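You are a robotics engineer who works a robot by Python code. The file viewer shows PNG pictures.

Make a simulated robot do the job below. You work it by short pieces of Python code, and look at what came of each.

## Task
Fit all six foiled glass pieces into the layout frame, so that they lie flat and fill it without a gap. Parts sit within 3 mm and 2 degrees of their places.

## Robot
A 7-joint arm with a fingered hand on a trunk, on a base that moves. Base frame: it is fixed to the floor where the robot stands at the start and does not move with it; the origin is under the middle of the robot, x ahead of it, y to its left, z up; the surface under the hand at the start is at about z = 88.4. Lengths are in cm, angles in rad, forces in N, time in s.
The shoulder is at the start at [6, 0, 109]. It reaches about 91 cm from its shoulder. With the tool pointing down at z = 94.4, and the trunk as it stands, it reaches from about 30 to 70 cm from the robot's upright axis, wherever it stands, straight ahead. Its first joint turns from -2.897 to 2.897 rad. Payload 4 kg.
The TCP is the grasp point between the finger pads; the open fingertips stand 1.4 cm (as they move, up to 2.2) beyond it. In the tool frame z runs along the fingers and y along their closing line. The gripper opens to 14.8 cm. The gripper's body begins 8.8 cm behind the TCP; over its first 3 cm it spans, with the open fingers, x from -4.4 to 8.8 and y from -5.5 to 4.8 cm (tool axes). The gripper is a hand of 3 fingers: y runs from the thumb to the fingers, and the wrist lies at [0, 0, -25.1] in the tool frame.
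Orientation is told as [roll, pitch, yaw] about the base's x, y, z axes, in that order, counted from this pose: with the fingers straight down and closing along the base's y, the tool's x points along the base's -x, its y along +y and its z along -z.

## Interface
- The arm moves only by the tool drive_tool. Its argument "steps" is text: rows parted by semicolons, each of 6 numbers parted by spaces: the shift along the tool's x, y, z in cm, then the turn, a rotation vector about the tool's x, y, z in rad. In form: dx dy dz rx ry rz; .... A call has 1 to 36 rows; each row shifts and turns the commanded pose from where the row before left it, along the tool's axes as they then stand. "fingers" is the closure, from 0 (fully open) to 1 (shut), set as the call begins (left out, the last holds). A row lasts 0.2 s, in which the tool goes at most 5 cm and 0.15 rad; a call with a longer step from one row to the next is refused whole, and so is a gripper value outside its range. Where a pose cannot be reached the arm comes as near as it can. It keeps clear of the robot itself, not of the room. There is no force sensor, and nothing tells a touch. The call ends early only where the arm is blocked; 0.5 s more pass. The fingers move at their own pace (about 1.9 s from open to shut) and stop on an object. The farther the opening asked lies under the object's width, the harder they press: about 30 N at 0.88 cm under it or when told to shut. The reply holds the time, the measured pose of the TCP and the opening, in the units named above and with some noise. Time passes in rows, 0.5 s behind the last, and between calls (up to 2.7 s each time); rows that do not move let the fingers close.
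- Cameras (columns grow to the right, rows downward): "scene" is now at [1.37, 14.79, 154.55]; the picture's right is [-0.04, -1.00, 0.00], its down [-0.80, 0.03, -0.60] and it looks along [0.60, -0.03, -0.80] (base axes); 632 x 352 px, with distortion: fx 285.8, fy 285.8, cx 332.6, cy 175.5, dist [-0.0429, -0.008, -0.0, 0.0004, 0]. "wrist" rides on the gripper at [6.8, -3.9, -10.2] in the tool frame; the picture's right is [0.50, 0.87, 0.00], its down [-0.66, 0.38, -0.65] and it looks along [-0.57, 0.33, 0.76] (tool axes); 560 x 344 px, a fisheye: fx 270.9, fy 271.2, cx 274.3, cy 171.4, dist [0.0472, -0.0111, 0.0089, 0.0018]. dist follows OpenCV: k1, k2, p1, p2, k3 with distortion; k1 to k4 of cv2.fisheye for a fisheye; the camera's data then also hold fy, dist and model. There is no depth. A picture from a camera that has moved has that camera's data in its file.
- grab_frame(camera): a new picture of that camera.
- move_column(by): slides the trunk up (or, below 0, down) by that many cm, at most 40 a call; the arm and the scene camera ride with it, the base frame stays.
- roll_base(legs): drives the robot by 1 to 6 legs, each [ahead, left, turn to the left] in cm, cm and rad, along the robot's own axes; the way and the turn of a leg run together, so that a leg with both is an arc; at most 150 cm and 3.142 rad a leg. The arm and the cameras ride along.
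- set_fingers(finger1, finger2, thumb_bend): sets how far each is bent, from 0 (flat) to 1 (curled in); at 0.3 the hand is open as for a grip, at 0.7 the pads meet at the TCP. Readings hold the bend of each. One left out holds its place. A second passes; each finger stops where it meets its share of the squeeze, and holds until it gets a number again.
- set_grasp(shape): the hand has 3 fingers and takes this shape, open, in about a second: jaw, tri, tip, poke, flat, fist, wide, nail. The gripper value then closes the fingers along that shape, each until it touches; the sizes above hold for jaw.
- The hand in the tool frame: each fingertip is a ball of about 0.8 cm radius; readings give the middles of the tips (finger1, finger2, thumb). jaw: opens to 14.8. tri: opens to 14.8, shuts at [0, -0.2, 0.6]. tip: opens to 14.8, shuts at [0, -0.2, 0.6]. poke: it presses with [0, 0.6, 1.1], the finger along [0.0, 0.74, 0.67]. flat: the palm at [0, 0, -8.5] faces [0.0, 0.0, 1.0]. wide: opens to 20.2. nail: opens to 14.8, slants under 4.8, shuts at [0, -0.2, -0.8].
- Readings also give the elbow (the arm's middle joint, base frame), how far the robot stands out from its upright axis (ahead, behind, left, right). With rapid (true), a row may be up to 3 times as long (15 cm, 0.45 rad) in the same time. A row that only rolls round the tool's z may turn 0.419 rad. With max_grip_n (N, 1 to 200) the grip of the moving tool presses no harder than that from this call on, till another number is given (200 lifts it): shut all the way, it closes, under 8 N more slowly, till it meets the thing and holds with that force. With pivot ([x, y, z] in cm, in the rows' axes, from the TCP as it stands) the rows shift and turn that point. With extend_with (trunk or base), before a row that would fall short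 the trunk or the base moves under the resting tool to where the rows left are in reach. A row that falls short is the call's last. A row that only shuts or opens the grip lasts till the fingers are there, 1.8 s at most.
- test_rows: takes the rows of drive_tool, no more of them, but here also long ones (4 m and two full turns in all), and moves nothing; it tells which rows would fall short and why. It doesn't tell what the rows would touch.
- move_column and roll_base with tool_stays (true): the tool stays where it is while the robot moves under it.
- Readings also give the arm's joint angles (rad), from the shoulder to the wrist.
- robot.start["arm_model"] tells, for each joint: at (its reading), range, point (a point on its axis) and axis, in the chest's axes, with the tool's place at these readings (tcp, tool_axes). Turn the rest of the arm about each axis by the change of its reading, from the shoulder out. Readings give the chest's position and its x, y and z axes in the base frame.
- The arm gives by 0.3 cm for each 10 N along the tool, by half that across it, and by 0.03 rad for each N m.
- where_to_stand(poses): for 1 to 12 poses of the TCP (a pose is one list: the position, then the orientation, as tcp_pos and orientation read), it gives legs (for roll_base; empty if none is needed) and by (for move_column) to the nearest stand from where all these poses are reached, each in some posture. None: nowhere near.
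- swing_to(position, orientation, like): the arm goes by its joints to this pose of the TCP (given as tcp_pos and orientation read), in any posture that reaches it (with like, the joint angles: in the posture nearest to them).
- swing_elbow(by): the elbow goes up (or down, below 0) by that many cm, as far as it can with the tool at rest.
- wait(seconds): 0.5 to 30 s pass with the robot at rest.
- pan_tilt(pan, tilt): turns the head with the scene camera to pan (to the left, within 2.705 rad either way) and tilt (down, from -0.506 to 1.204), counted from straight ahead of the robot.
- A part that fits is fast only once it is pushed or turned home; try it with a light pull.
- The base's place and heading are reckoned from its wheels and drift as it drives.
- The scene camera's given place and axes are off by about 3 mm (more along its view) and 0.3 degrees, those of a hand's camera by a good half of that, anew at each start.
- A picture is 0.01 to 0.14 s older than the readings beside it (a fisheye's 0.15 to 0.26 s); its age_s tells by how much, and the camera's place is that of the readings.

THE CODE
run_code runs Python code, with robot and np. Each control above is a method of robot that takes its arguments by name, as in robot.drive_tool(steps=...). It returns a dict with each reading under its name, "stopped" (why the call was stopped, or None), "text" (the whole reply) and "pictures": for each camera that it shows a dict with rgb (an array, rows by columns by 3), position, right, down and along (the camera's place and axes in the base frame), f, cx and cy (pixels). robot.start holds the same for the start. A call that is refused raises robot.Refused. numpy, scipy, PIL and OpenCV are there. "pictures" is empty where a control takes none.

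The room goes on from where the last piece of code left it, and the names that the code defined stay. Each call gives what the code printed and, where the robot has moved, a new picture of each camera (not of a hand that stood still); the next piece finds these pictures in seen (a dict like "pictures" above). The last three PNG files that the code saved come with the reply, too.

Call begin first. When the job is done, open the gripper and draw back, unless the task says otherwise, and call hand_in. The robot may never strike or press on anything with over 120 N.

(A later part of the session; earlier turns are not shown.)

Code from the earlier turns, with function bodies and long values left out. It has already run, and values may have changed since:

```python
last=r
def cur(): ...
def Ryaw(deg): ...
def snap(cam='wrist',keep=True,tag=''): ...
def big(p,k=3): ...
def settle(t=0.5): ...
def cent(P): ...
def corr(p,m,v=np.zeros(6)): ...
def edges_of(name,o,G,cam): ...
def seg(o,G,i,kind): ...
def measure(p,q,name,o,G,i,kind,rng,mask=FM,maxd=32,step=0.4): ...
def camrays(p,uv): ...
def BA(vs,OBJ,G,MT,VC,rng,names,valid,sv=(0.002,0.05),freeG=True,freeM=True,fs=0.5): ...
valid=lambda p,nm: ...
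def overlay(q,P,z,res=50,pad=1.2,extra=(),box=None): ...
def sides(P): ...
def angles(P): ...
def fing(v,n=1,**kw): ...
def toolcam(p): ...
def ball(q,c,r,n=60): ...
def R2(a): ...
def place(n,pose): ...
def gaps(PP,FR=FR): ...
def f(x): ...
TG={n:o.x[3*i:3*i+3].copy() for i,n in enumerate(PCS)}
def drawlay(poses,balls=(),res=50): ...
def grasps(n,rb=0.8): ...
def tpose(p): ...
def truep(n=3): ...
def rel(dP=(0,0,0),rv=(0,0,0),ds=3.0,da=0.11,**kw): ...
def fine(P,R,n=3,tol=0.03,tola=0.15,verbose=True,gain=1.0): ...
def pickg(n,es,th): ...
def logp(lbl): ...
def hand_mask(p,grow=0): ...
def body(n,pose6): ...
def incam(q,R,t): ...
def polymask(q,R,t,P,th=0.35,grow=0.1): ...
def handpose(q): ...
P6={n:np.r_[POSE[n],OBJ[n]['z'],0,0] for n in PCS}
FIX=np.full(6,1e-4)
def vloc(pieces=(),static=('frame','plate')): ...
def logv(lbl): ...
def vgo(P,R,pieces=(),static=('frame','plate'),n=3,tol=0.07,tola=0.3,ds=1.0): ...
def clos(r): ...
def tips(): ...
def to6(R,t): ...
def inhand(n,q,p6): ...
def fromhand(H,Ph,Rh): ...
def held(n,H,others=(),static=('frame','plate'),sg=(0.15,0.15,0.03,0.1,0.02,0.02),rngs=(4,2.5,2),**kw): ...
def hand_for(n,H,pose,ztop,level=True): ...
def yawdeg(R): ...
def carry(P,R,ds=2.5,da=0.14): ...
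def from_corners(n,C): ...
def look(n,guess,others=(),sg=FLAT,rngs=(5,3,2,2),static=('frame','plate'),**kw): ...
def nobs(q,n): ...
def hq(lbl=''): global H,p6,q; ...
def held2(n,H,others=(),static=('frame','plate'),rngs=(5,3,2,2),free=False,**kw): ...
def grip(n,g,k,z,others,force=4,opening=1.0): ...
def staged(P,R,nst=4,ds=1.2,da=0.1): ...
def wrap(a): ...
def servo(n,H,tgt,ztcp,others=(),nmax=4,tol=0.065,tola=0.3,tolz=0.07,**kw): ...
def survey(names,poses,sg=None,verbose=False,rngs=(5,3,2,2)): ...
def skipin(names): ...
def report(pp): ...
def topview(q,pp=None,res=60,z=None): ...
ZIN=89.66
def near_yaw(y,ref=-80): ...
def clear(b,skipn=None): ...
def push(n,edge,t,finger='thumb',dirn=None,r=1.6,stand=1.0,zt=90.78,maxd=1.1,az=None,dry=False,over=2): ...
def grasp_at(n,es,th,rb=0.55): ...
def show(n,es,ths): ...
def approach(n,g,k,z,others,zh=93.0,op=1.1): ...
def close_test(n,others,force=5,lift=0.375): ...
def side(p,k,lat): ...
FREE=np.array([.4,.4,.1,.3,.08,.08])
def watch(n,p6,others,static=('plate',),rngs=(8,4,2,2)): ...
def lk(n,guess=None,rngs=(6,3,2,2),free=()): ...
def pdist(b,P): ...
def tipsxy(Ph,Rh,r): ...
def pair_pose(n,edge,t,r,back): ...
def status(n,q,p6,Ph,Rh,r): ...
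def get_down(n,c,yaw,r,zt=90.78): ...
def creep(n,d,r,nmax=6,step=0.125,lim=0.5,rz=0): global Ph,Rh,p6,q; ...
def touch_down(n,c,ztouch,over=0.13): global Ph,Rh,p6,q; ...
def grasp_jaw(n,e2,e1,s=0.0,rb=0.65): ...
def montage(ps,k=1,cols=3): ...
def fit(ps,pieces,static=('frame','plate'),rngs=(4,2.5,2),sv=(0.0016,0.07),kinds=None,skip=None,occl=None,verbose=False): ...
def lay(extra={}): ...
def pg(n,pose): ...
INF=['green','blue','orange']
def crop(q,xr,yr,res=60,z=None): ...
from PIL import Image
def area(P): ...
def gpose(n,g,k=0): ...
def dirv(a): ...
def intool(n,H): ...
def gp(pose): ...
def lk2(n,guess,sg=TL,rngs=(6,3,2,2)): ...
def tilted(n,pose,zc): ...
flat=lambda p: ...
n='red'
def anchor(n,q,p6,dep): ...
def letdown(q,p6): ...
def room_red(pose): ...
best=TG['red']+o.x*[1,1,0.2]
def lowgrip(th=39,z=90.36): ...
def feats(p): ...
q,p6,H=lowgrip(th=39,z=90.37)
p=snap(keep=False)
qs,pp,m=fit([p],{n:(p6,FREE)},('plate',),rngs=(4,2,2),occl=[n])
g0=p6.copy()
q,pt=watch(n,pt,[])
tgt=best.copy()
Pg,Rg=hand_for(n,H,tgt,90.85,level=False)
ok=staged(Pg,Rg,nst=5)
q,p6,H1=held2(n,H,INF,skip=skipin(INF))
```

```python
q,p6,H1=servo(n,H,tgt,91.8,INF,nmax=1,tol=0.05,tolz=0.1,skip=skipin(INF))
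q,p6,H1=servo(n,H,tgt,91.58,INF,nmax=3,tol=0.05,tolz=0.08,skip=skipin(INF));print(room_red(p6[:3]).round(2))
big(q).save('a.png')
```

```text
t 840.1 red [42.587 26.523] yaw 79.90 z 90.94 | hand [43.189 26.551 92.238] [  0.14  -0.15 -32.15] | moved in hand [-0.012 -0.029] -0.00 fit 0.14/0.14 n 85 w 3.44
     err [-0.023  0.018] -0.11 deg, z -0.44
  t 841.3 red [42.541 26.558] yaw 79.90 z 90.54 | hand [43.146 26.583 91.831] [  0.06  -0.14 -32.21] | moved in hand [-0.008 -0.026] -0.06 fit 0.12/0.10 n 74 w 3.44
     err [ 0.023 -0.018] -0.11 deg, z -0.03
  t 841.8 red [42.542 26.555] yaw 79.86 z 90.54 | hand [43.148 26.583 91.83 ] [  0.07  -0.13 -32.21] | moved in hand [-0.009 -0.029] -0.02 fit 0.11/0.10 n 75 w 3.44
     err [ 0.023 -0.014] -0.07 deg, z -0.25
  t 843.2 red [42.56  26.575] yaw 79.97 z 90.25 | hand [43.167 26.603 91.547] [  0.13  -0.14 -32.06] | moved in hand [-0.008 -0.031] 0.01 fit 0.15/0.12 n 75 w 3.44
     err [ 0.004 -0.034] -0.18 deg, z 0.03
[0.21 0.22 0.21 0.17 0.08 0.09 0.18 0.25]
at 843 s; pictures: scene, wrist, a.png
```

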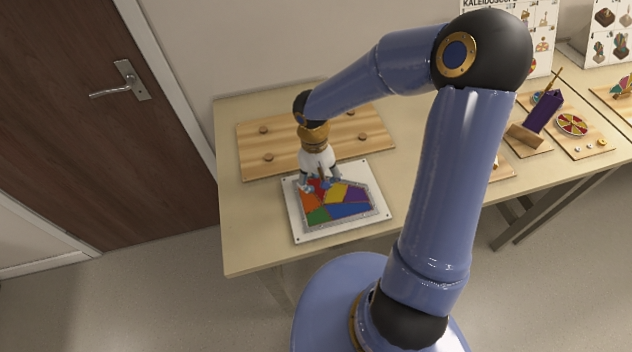

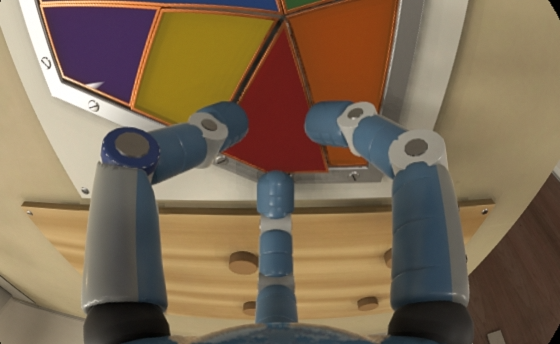

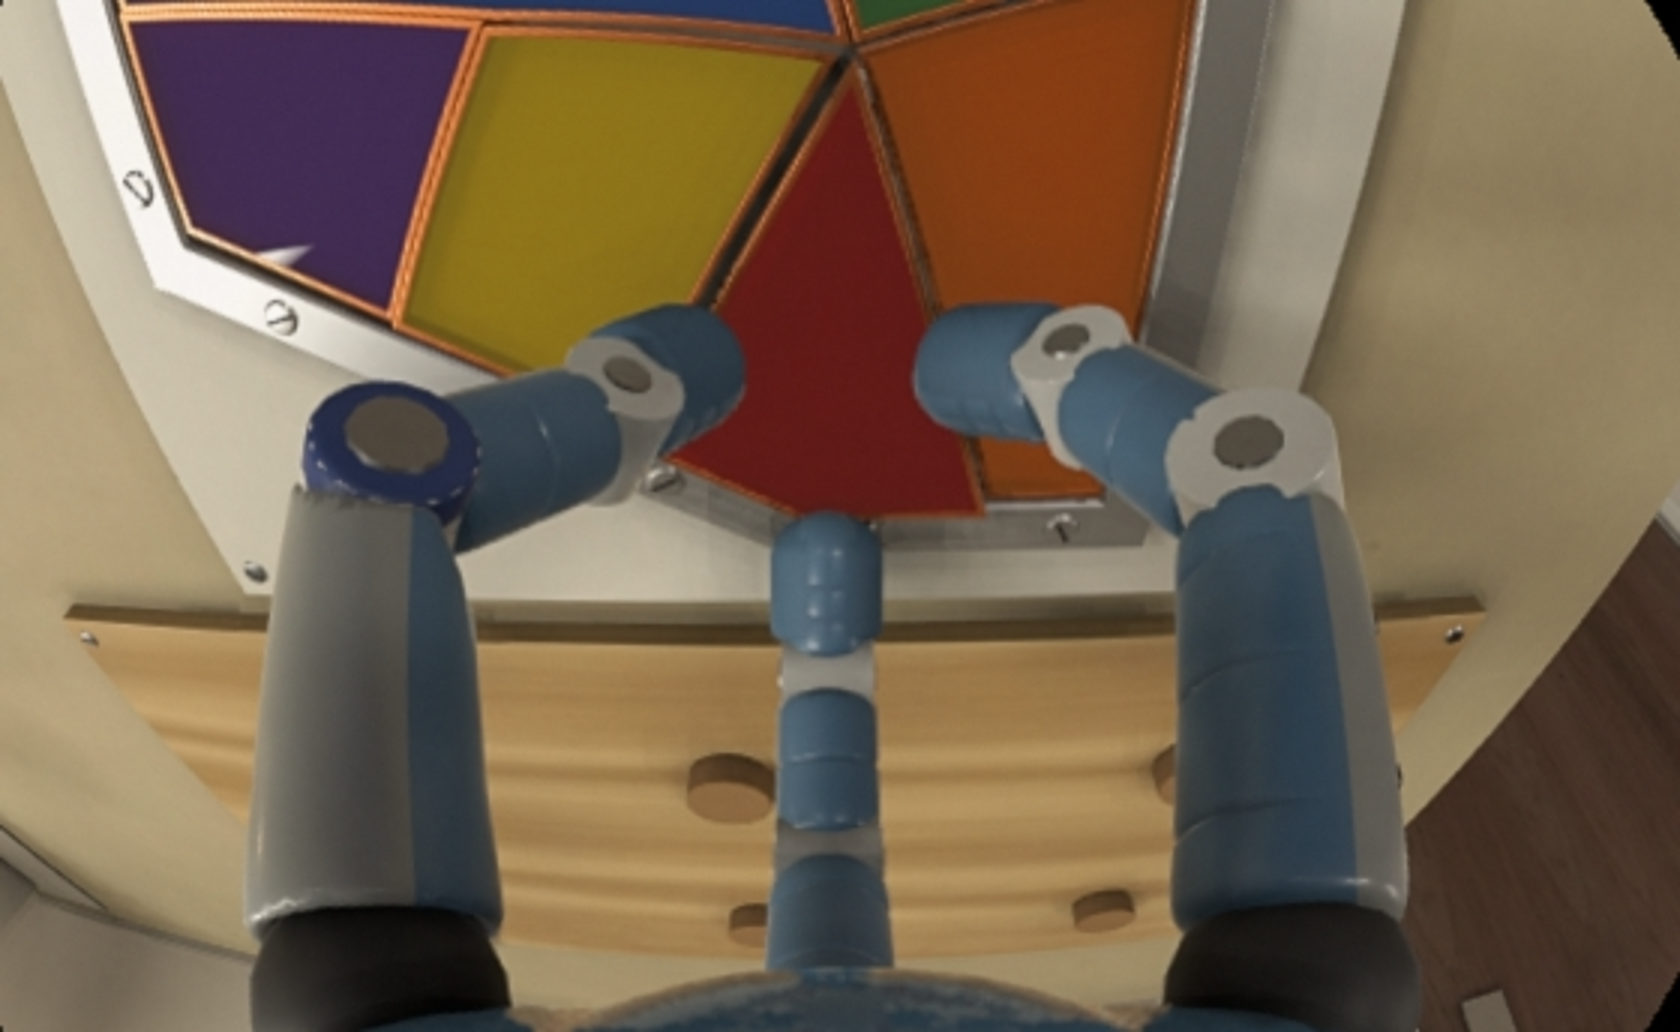

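```python
tg2=best.copy();tg2[:2]+=[0,0.015]
for zt in (91.42,91.3,91.19):
    Ph=handpose(q)[0];e=tg2[:2]-p6[:2]
    rel((e[0],e[1],zt-Ph[2]),ds=0.15);settle();q,p6,H1=held2(n,H,INF,skip=skipin(INF));rm=room_red(p6[:3]);print(rm.round(2))
    if rm.min()<0.05 or np.abs((H1[1]-H[1])[:2]).max()>0.1: print('stop');break
tips();big(q).save('a.png')
```

```text
t 844.1 red [42.547 26.481] yaw 79.88 z 90.13 | hand [43.152 26.509 91.419] [  0.11  -0.07 -32.12] | moved in hand [-0.011 -0.03 ] 0.05 fit 0.13/0.11 n 64 w 3.44
[0.17 0.18 0.22 0.17 0.18 0.17 0.11 0.16]
  t 845.1 red [42.557 26.49 ] yaw 79.83 z 89.99 | hand [43.165 26.518 91.279] [  0.02  -0.07 -32.17] | moved in hand [-0.01  -0.029] 0.05 fit 0.14/0.10 n 57 w 3.44
[0.17 0.17 0.21 0.16 0.18 0.16 0.12 0.17]
  t 846.0 red [42.565 26.496] yaw 79.83 z 89.96 | hand [43.169 26.525 91.252] [  0.03  -0.24 -32.18] | moved in hand [-0.01  -0.028] 0.04 fit 0.17/0.10 n 57 w 3.44
[0.17 0.17 0.2  0.15 0.17 0.16 0.13 0.18]
w 3.44 bend [0.61, 0.61, 0.61] r [2.379 2.523 2.44 ] z [0.6  0.45 0.61]
at 846 s; pictures: scene, wrist, a.png
```

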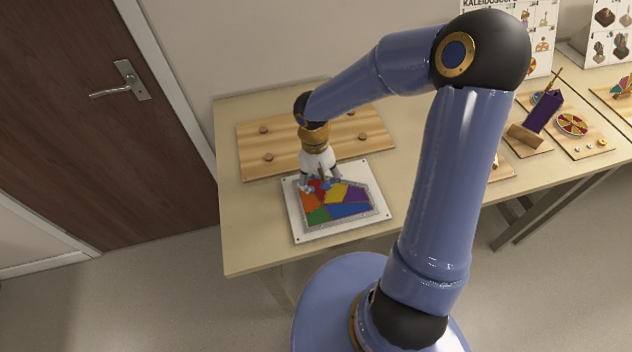

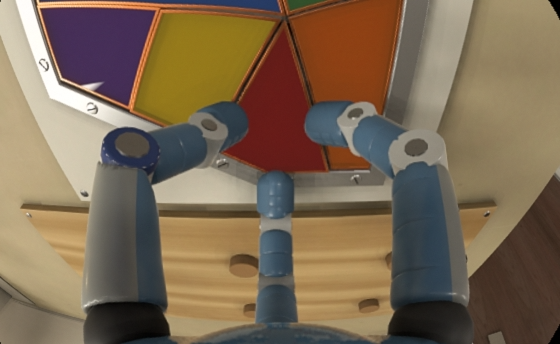

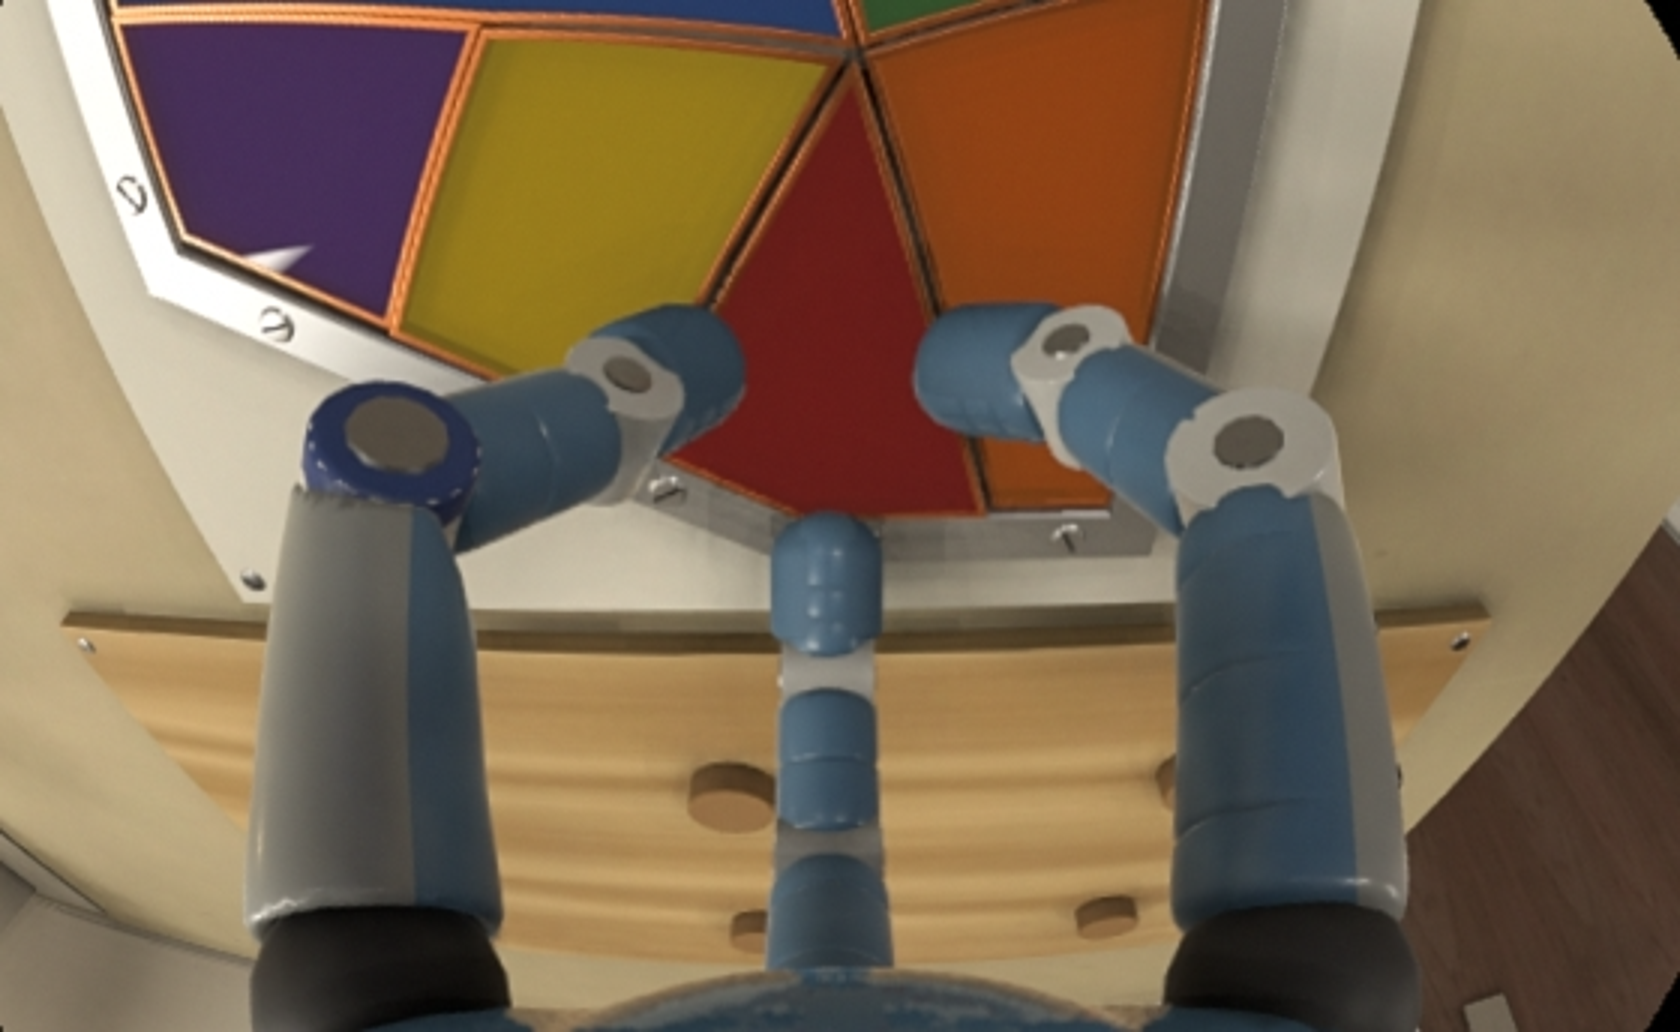

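```python
rel((0,0.02,-0.09),ds=0.15);settle();q,p6,H1=held2(n,H,INF,skip=skipin(INF));rm=room_red(p6[:3]);print(rm.round(2))
assert rm.min()>0.07
prel=p6.copy()
fing(clos(3.4),2);settle();tips()
rel((0,0,1.5),ds=0.5);settle()
P6[n]=np.r_[prel[:3],ZIN,0,0]
INF.append(n)
p=snap(keep=False);dd={n:(P6[n],np.array([0.4,0.4,0.08,0.15,0.04,0.04]))};dd.update({m:(P6[m],FIX) for m in INF if m!=n})
qs,pp,m=fit([p],dd,skip=skipin(INF),rngs=(5,3,2,2));q=qs[0];p6=pp[n];print(p6,(p6-np.r_[TG[n],0,0,0])[:2],np.degrees(p6[2]-TG[n][2]),np.degrees(p6[4:]),m,nobs(q,n));print(room_red(p6[:3]).round(2))
big(q).save('a.png')
```

```text
t 847.2 red [42.6   26.557] yaw 79.87 z 89.83 | hand [43.203 26.582 91.12 ] [  0.16  -0.09 -32.18] | moved in hand [-0.011 -0.027] -0.00 fit 0.12/0.11 n 70 w 3.44
[0.17 0.17 0.17 0.12 0.12 0.11 0.2  0.25]
w 5.26 bend [0.56, 0.56, 0.56] r [3.38  3.385 3.39 ] z [0.59 0.61 0.58]
[42.574 26.485  1.39  89.639 -0.008 -0.   ] [-0.042 -0.017] -0.42268885856392246 [-0.483 -0.006] 0.0926783987692646 {(0, 'in'): 9, (1, 'in'): 10, (2, 'in'): 29, (3, 'in'): 18}
[0.16 0.15 0.19 0.13 0.2  0.16 0.15 0.17]
at 850 s; pictures: scene, wrist, a.png
```

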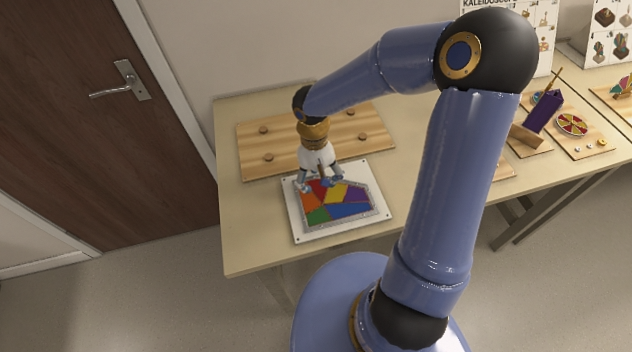

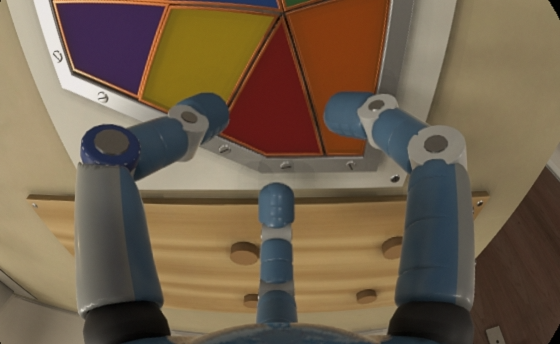

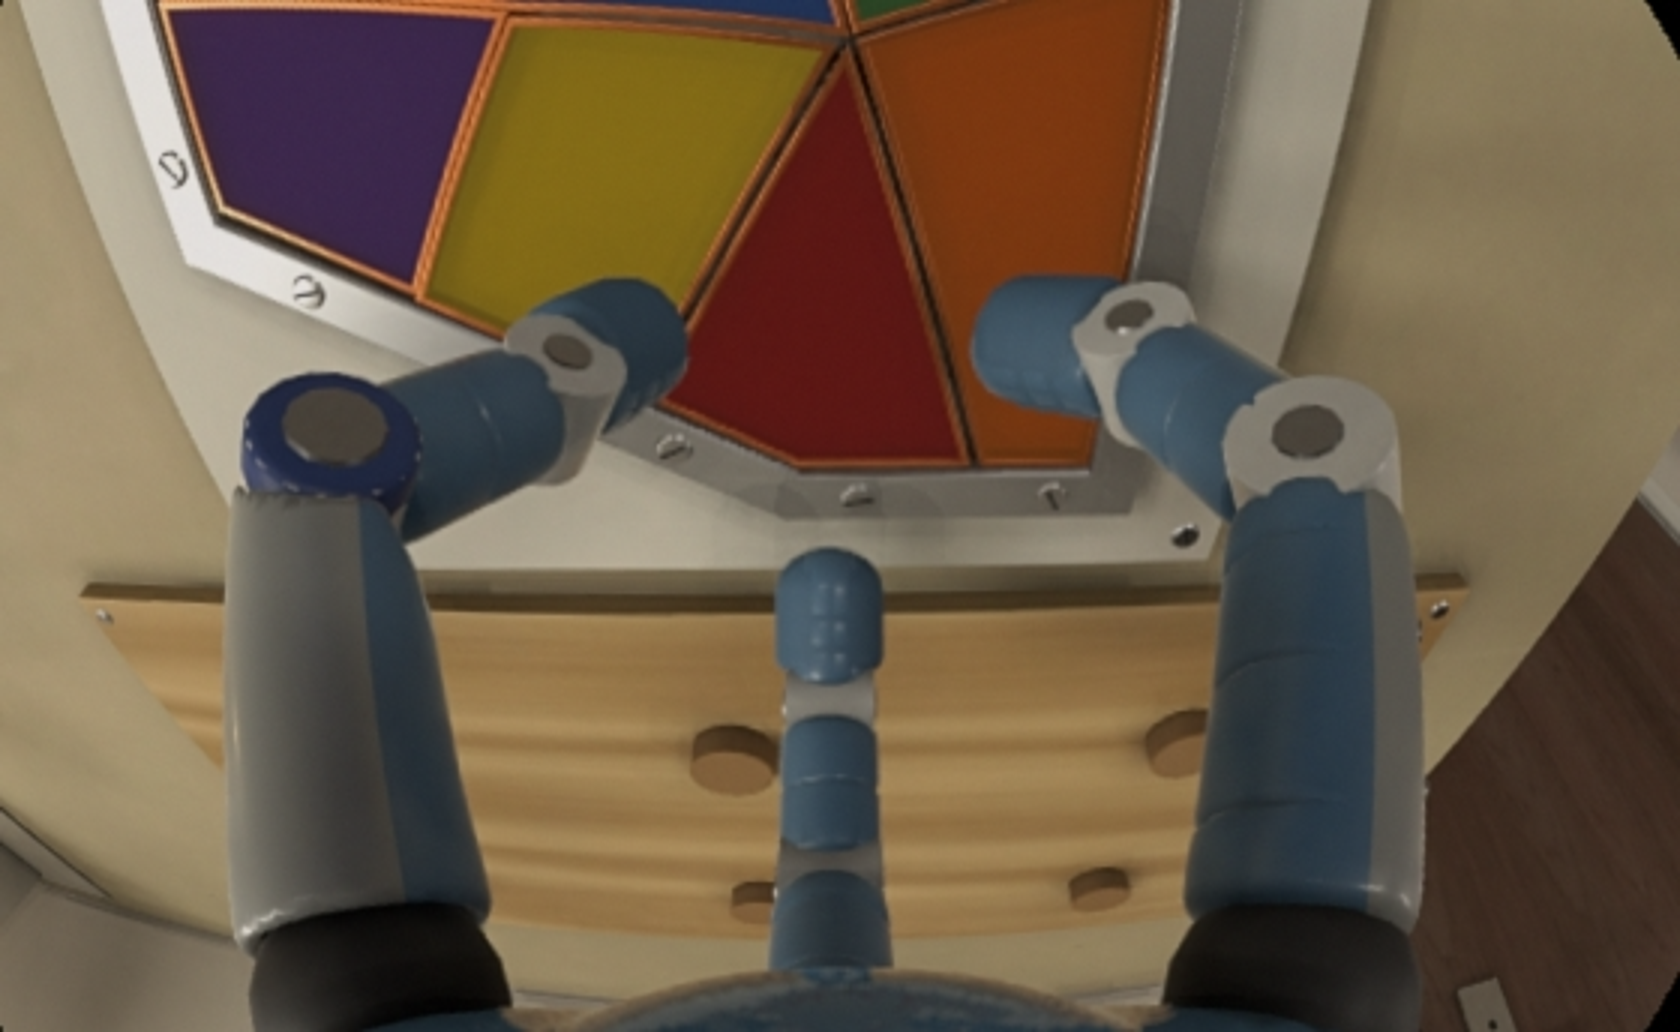

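```python
P6[n]=np.r_[p6[:3],ZIN,0,0]
rel((0,0,3),ds=1);fing(0.0,2)
qs,pp=survey(INF,[(40,24,99,-32),(41,25,97,30),(39,23,98,-90),(42,27,97,-150),(38,24,99,-212)])
for m_ in INF: print(m_,'dist from nominal %.2f'%np.linalg.norm(pp[m_][:2]-TG[m_][:2]))
topview(qs[0],pp,res=50).save('a.png');topview(qs[3],pp,res=50).save('b.png');topview(qs[4],pp,res=50).save('c.png')
```

```text
green   off [-0.16  0.1 ] 0.15 deg z 89.65 tilt [-0.5 -0.4]
  blue    off [-0.09  0.1 ] -0.16 deg z 89.65 tilt [-0.1 -0.8]
  orange  off [0.09 0.14] -0.06 deg z 89.63 tilt [-0.4  0. ]
  purple  off [-0.17 -0.  ] -0.45 deg z 89.66 tilt [0.4 0.1]
  yellow  off [-0.04 -0.12] -0.90 deg z 89.62 tilt [0.1 1.5]
  red     off [-0.01 -0.01] -0.27 deg z 89.62 tilt [-0.2  0.5]
      ('green', 'wall0') [-0.02  0.  ]
      ('blue', 'wall0') [0.04 0.01]
      ('blue', 'wall1') [0.22 0.22]
      ('purple', 'wall1') [0.16 0.12]
      ('purple', 'wall2') [0.28 0.24]
      ('yellow', 'wall2') [0.13 0.05]
      ('red', 'wall2') [0.13 0.13]
      ('red', 'wall3') [0.16 0.1 ]
      ('orange', 'wall3') [0.07 0.08]
      ('orange', 'wall4') [-0.01 -0.  ]
      ('green', 'wall4') [0.02 0.01]
      ('green', 'blue') [ 0.01 -0.02]
      ('blue', 'purple') [-0.04 -0.08]
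      ('blue', 'yellow') [0.11 0.02]
      ('purple', 'yellow') [-0.02 -0.08]
      ('yellow', 'red') [0.05 0.12]
      ('red', 'orange') [0.1  0.11]
      ('orange', 'green') [0.25 0.28]
fit 0.09
green dist from nominal 0.19
blue dist from nominal 0.13
orange dist from nominal 0.17
purple dist from nominal 0.17
yellow dist from nominal 0.13
red dist from nominal 0.01
at 867 s; pictures: scene, wrist, a.png, b.png, c.png
```

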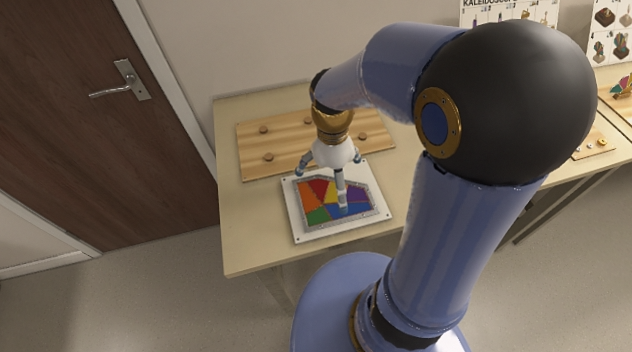

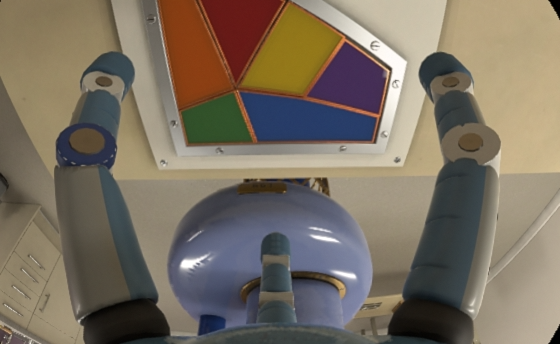

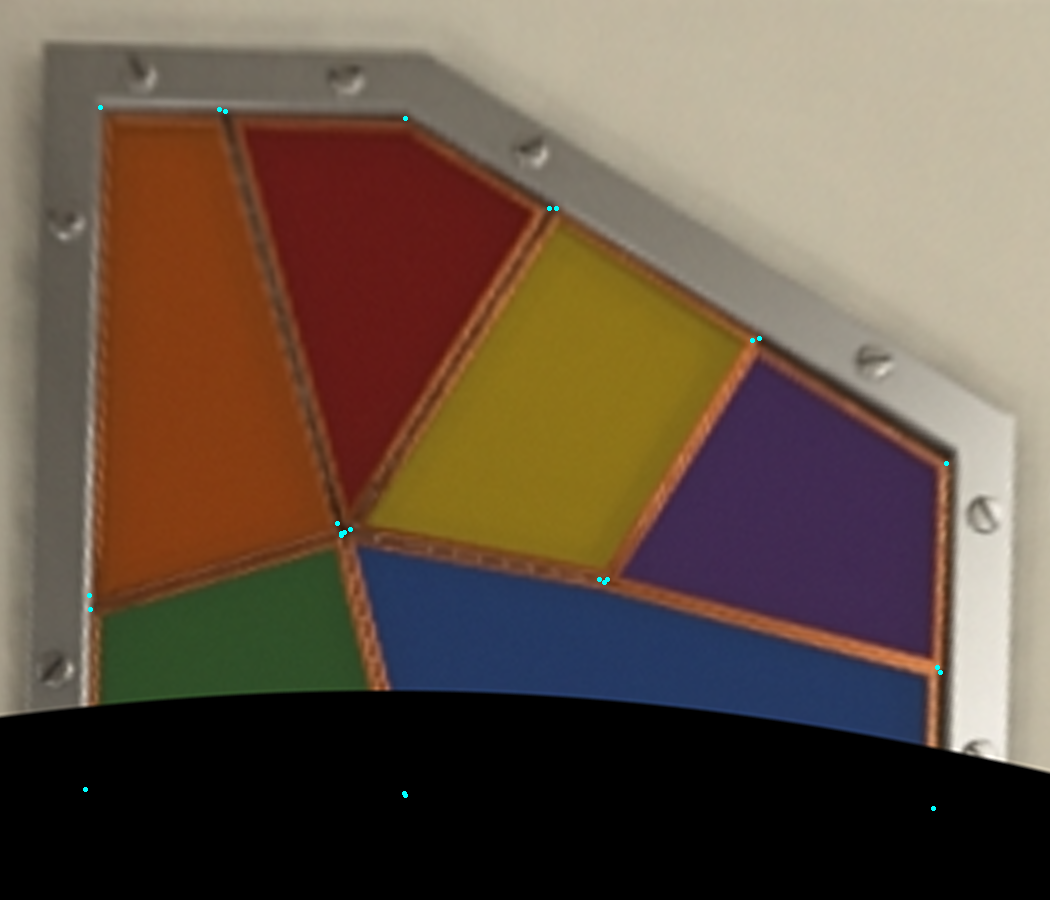

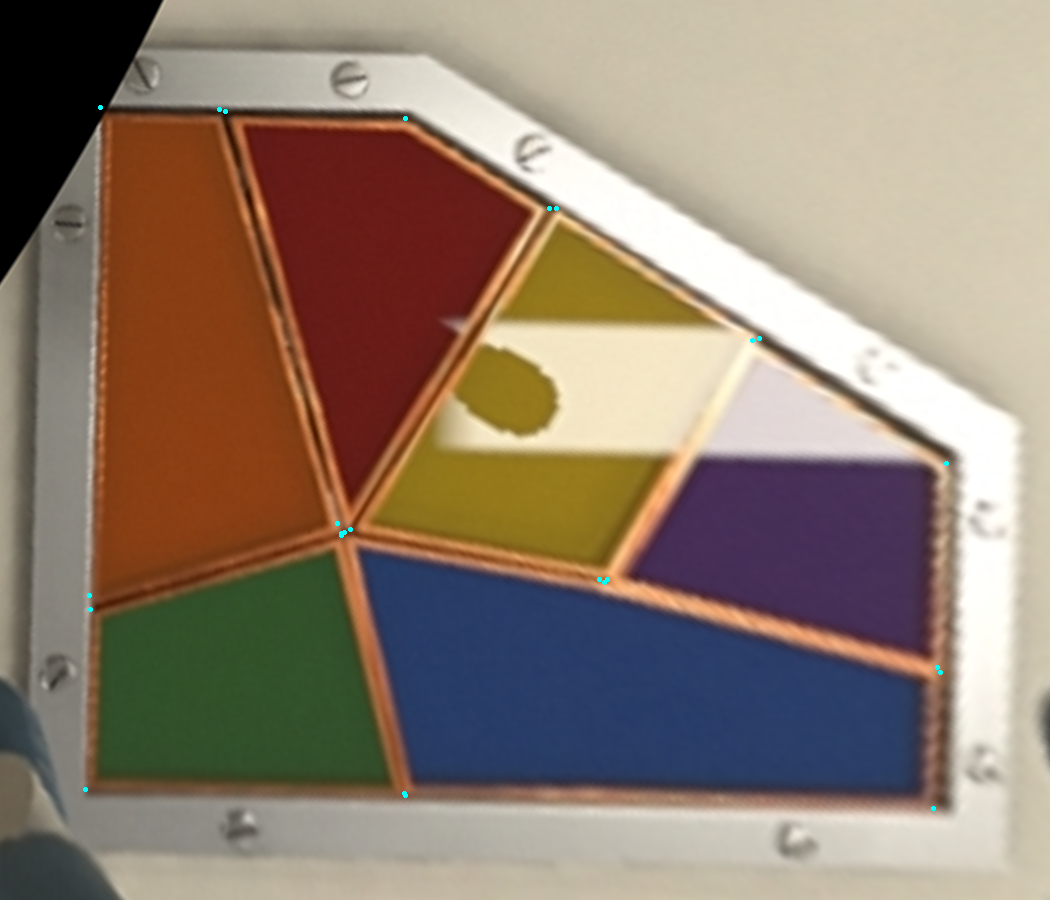

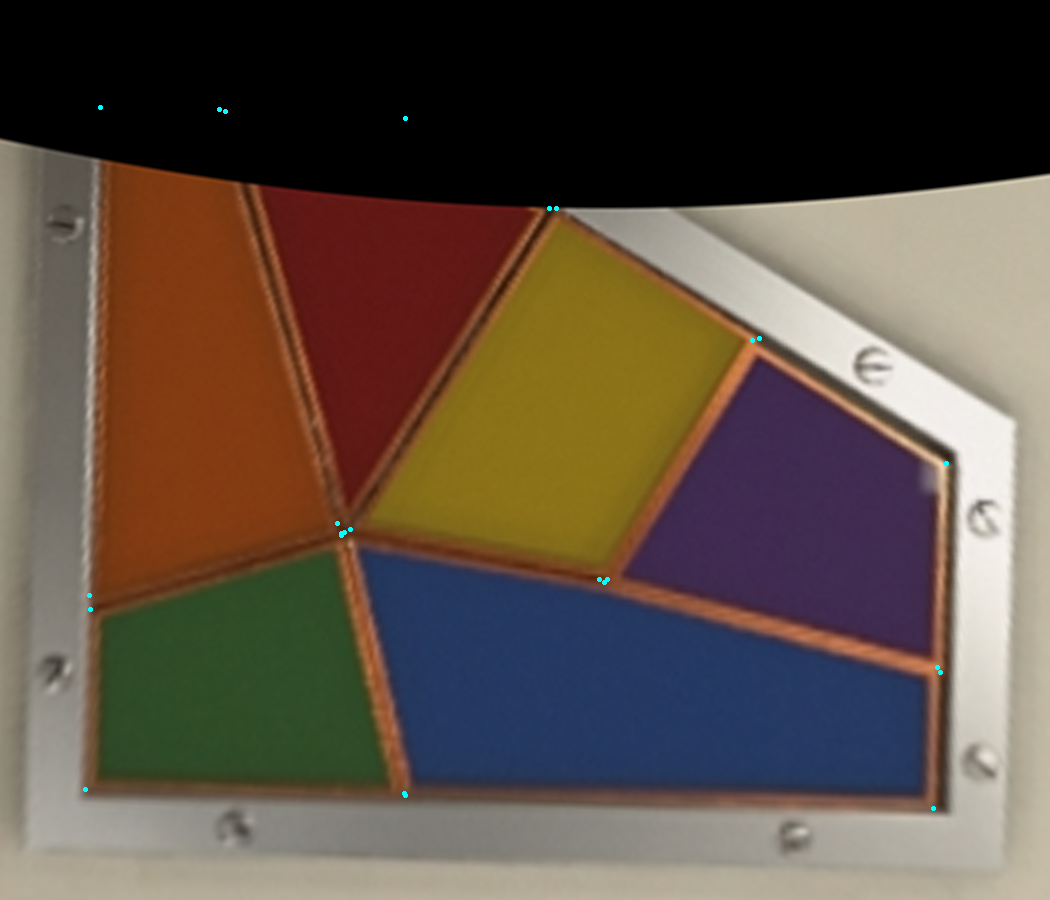

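```python
ims=[]
for x,y,z,yw in ((42.3,35,97,-150),(38.3,35,97,-150),(36,34.5,97,-150)):
    carry([x,y,z],Ryaw(yw),ds=3);settle(0.7);p=snap(keep=False)
    qs_,pp_,m=fit([p],{m_:(np.r_[pp[m_][:3],ZIN,0,0],FIX) for m_ in INF},skip=skipin(INF),rngs=(5,3,2))
    ims.append(topview(qs_[0],None,res=45))
for i,I in enumerate(ims): I.save('abc'[i]+'.png')
```

```text
at 872 s; pictures: scene, wrist, a.png, b.png, c.png
```

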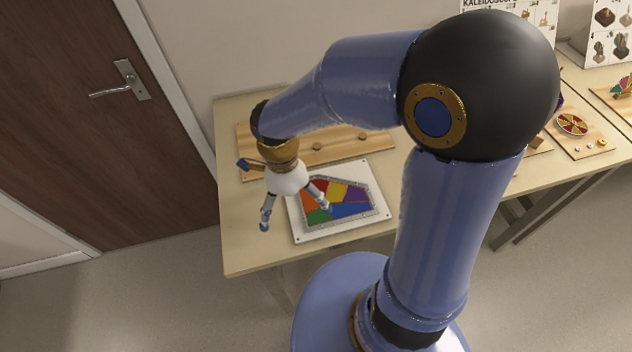

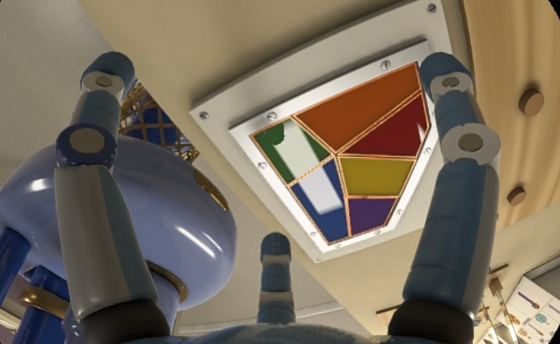

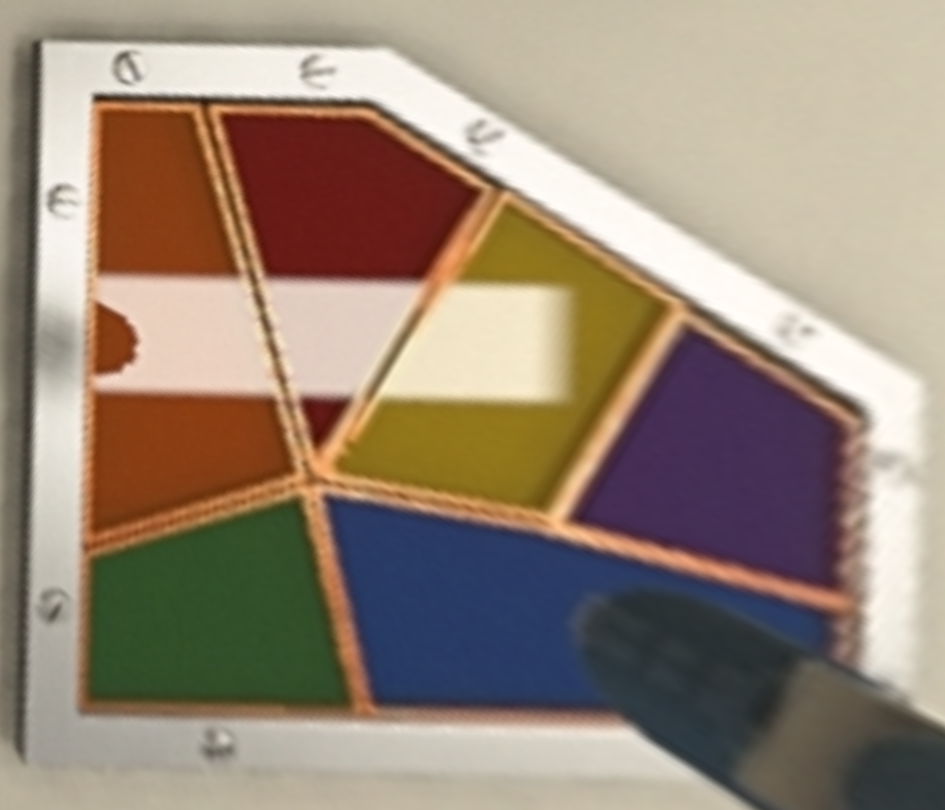

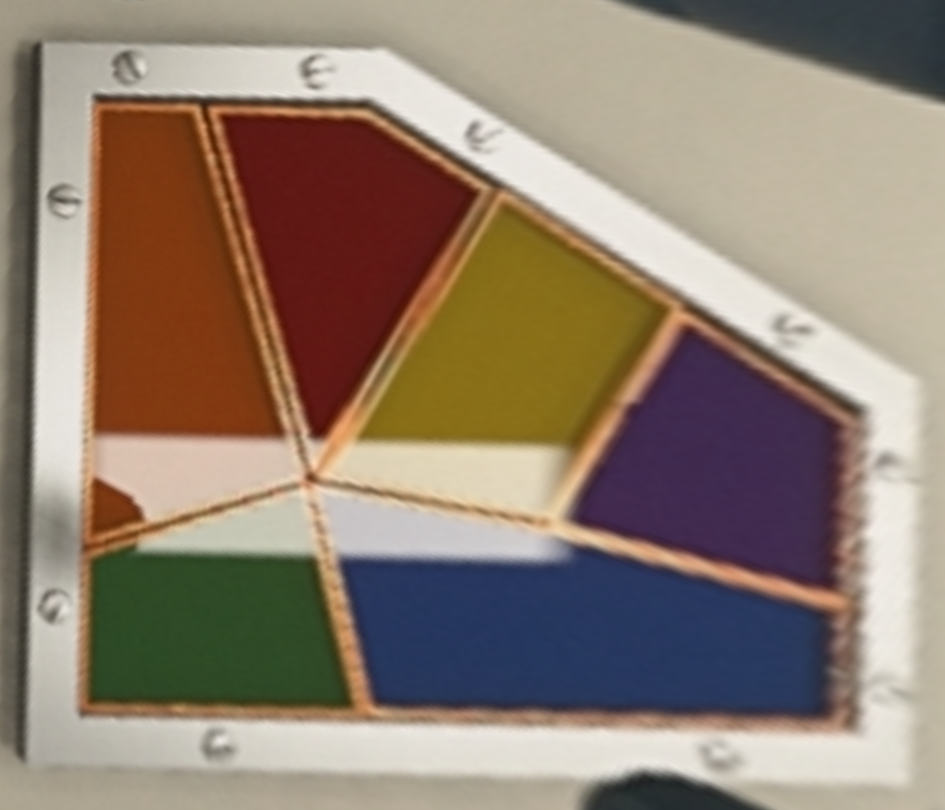

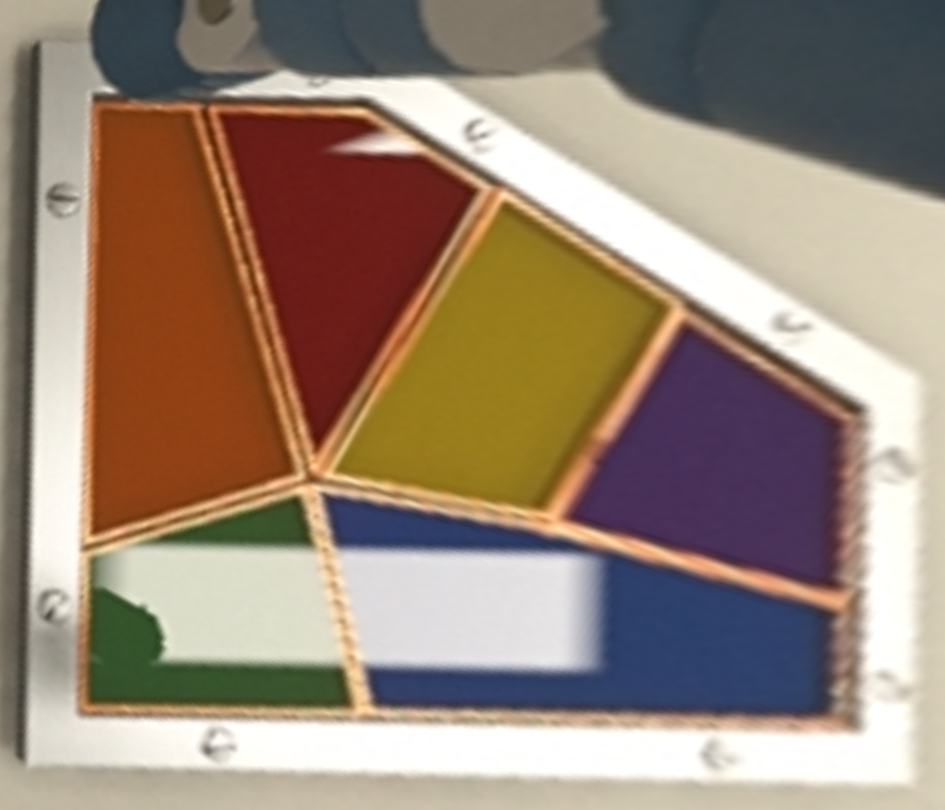

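```python
carry([40,38,104],Ryaw(-150),ds=3);carry([44,44,113],Ryaw(-120),ds=3);settle(2);tips();print(cur()[0],last.get('stopped'))
s=robot.grab_frame(camera='scene')['pictures']['scene']
Image.fromarray(s['rgb']).resize((1580,880),Image.LANCZOS).save('a.png')
big(snap(keep=False)).save('b.png')
```

```text
w 14.76 bend [0.3, 0.3, 0.3] r [8.227 8.22  8.19 ] z [0.64 0.59 0.57]
[ 43.86  43.92 113.15] None
at 877 s; pictures: scene, wrist, a.png, b.png
```

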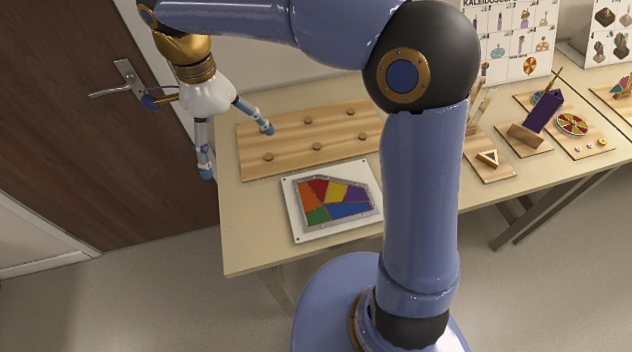

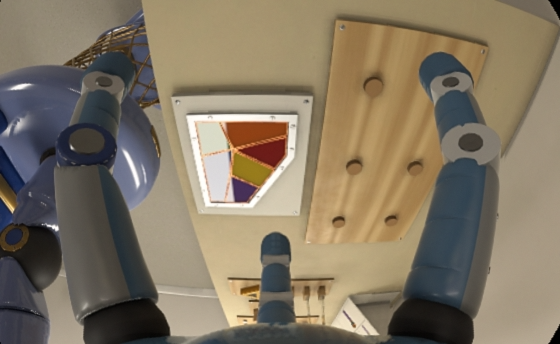

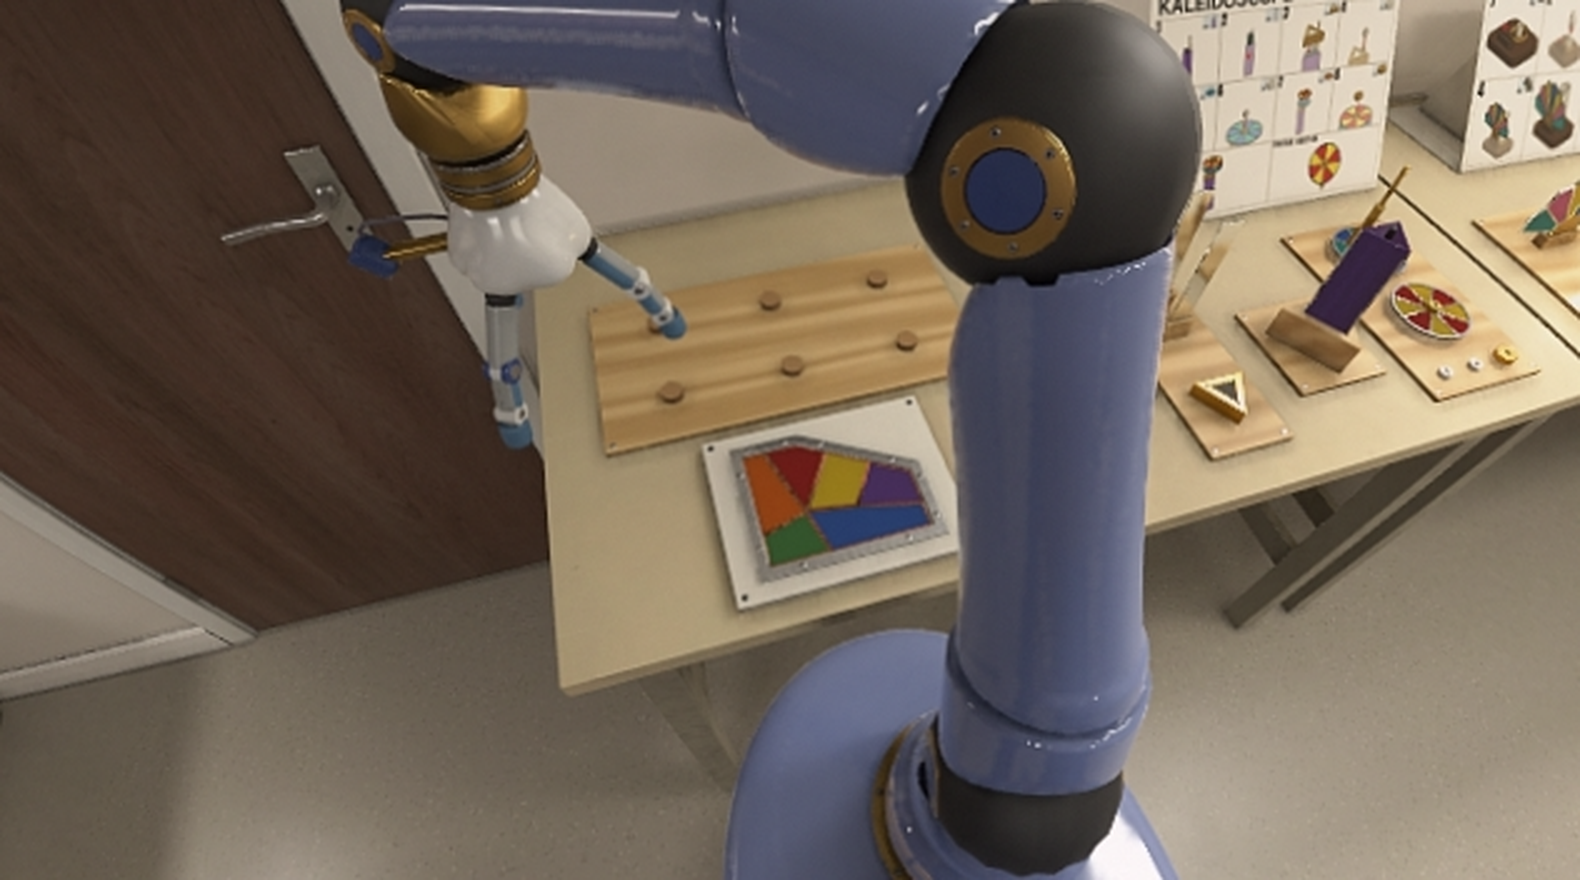

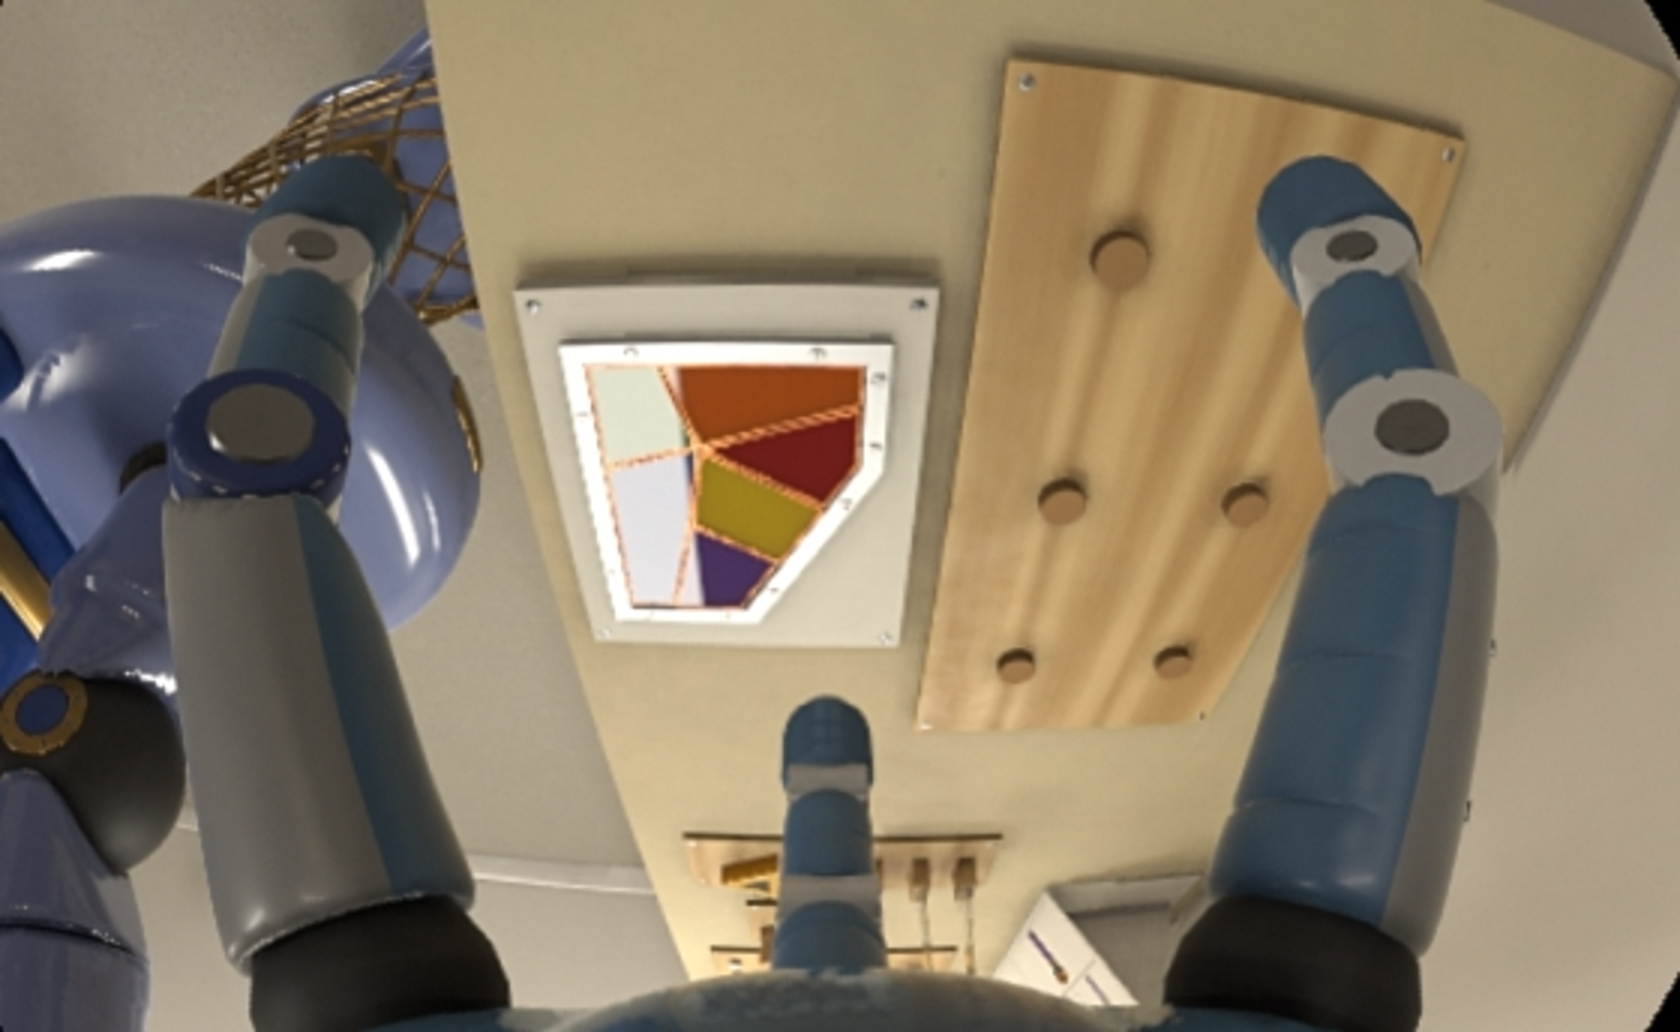

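Request:
hand_in()

```text
Handed in.
```

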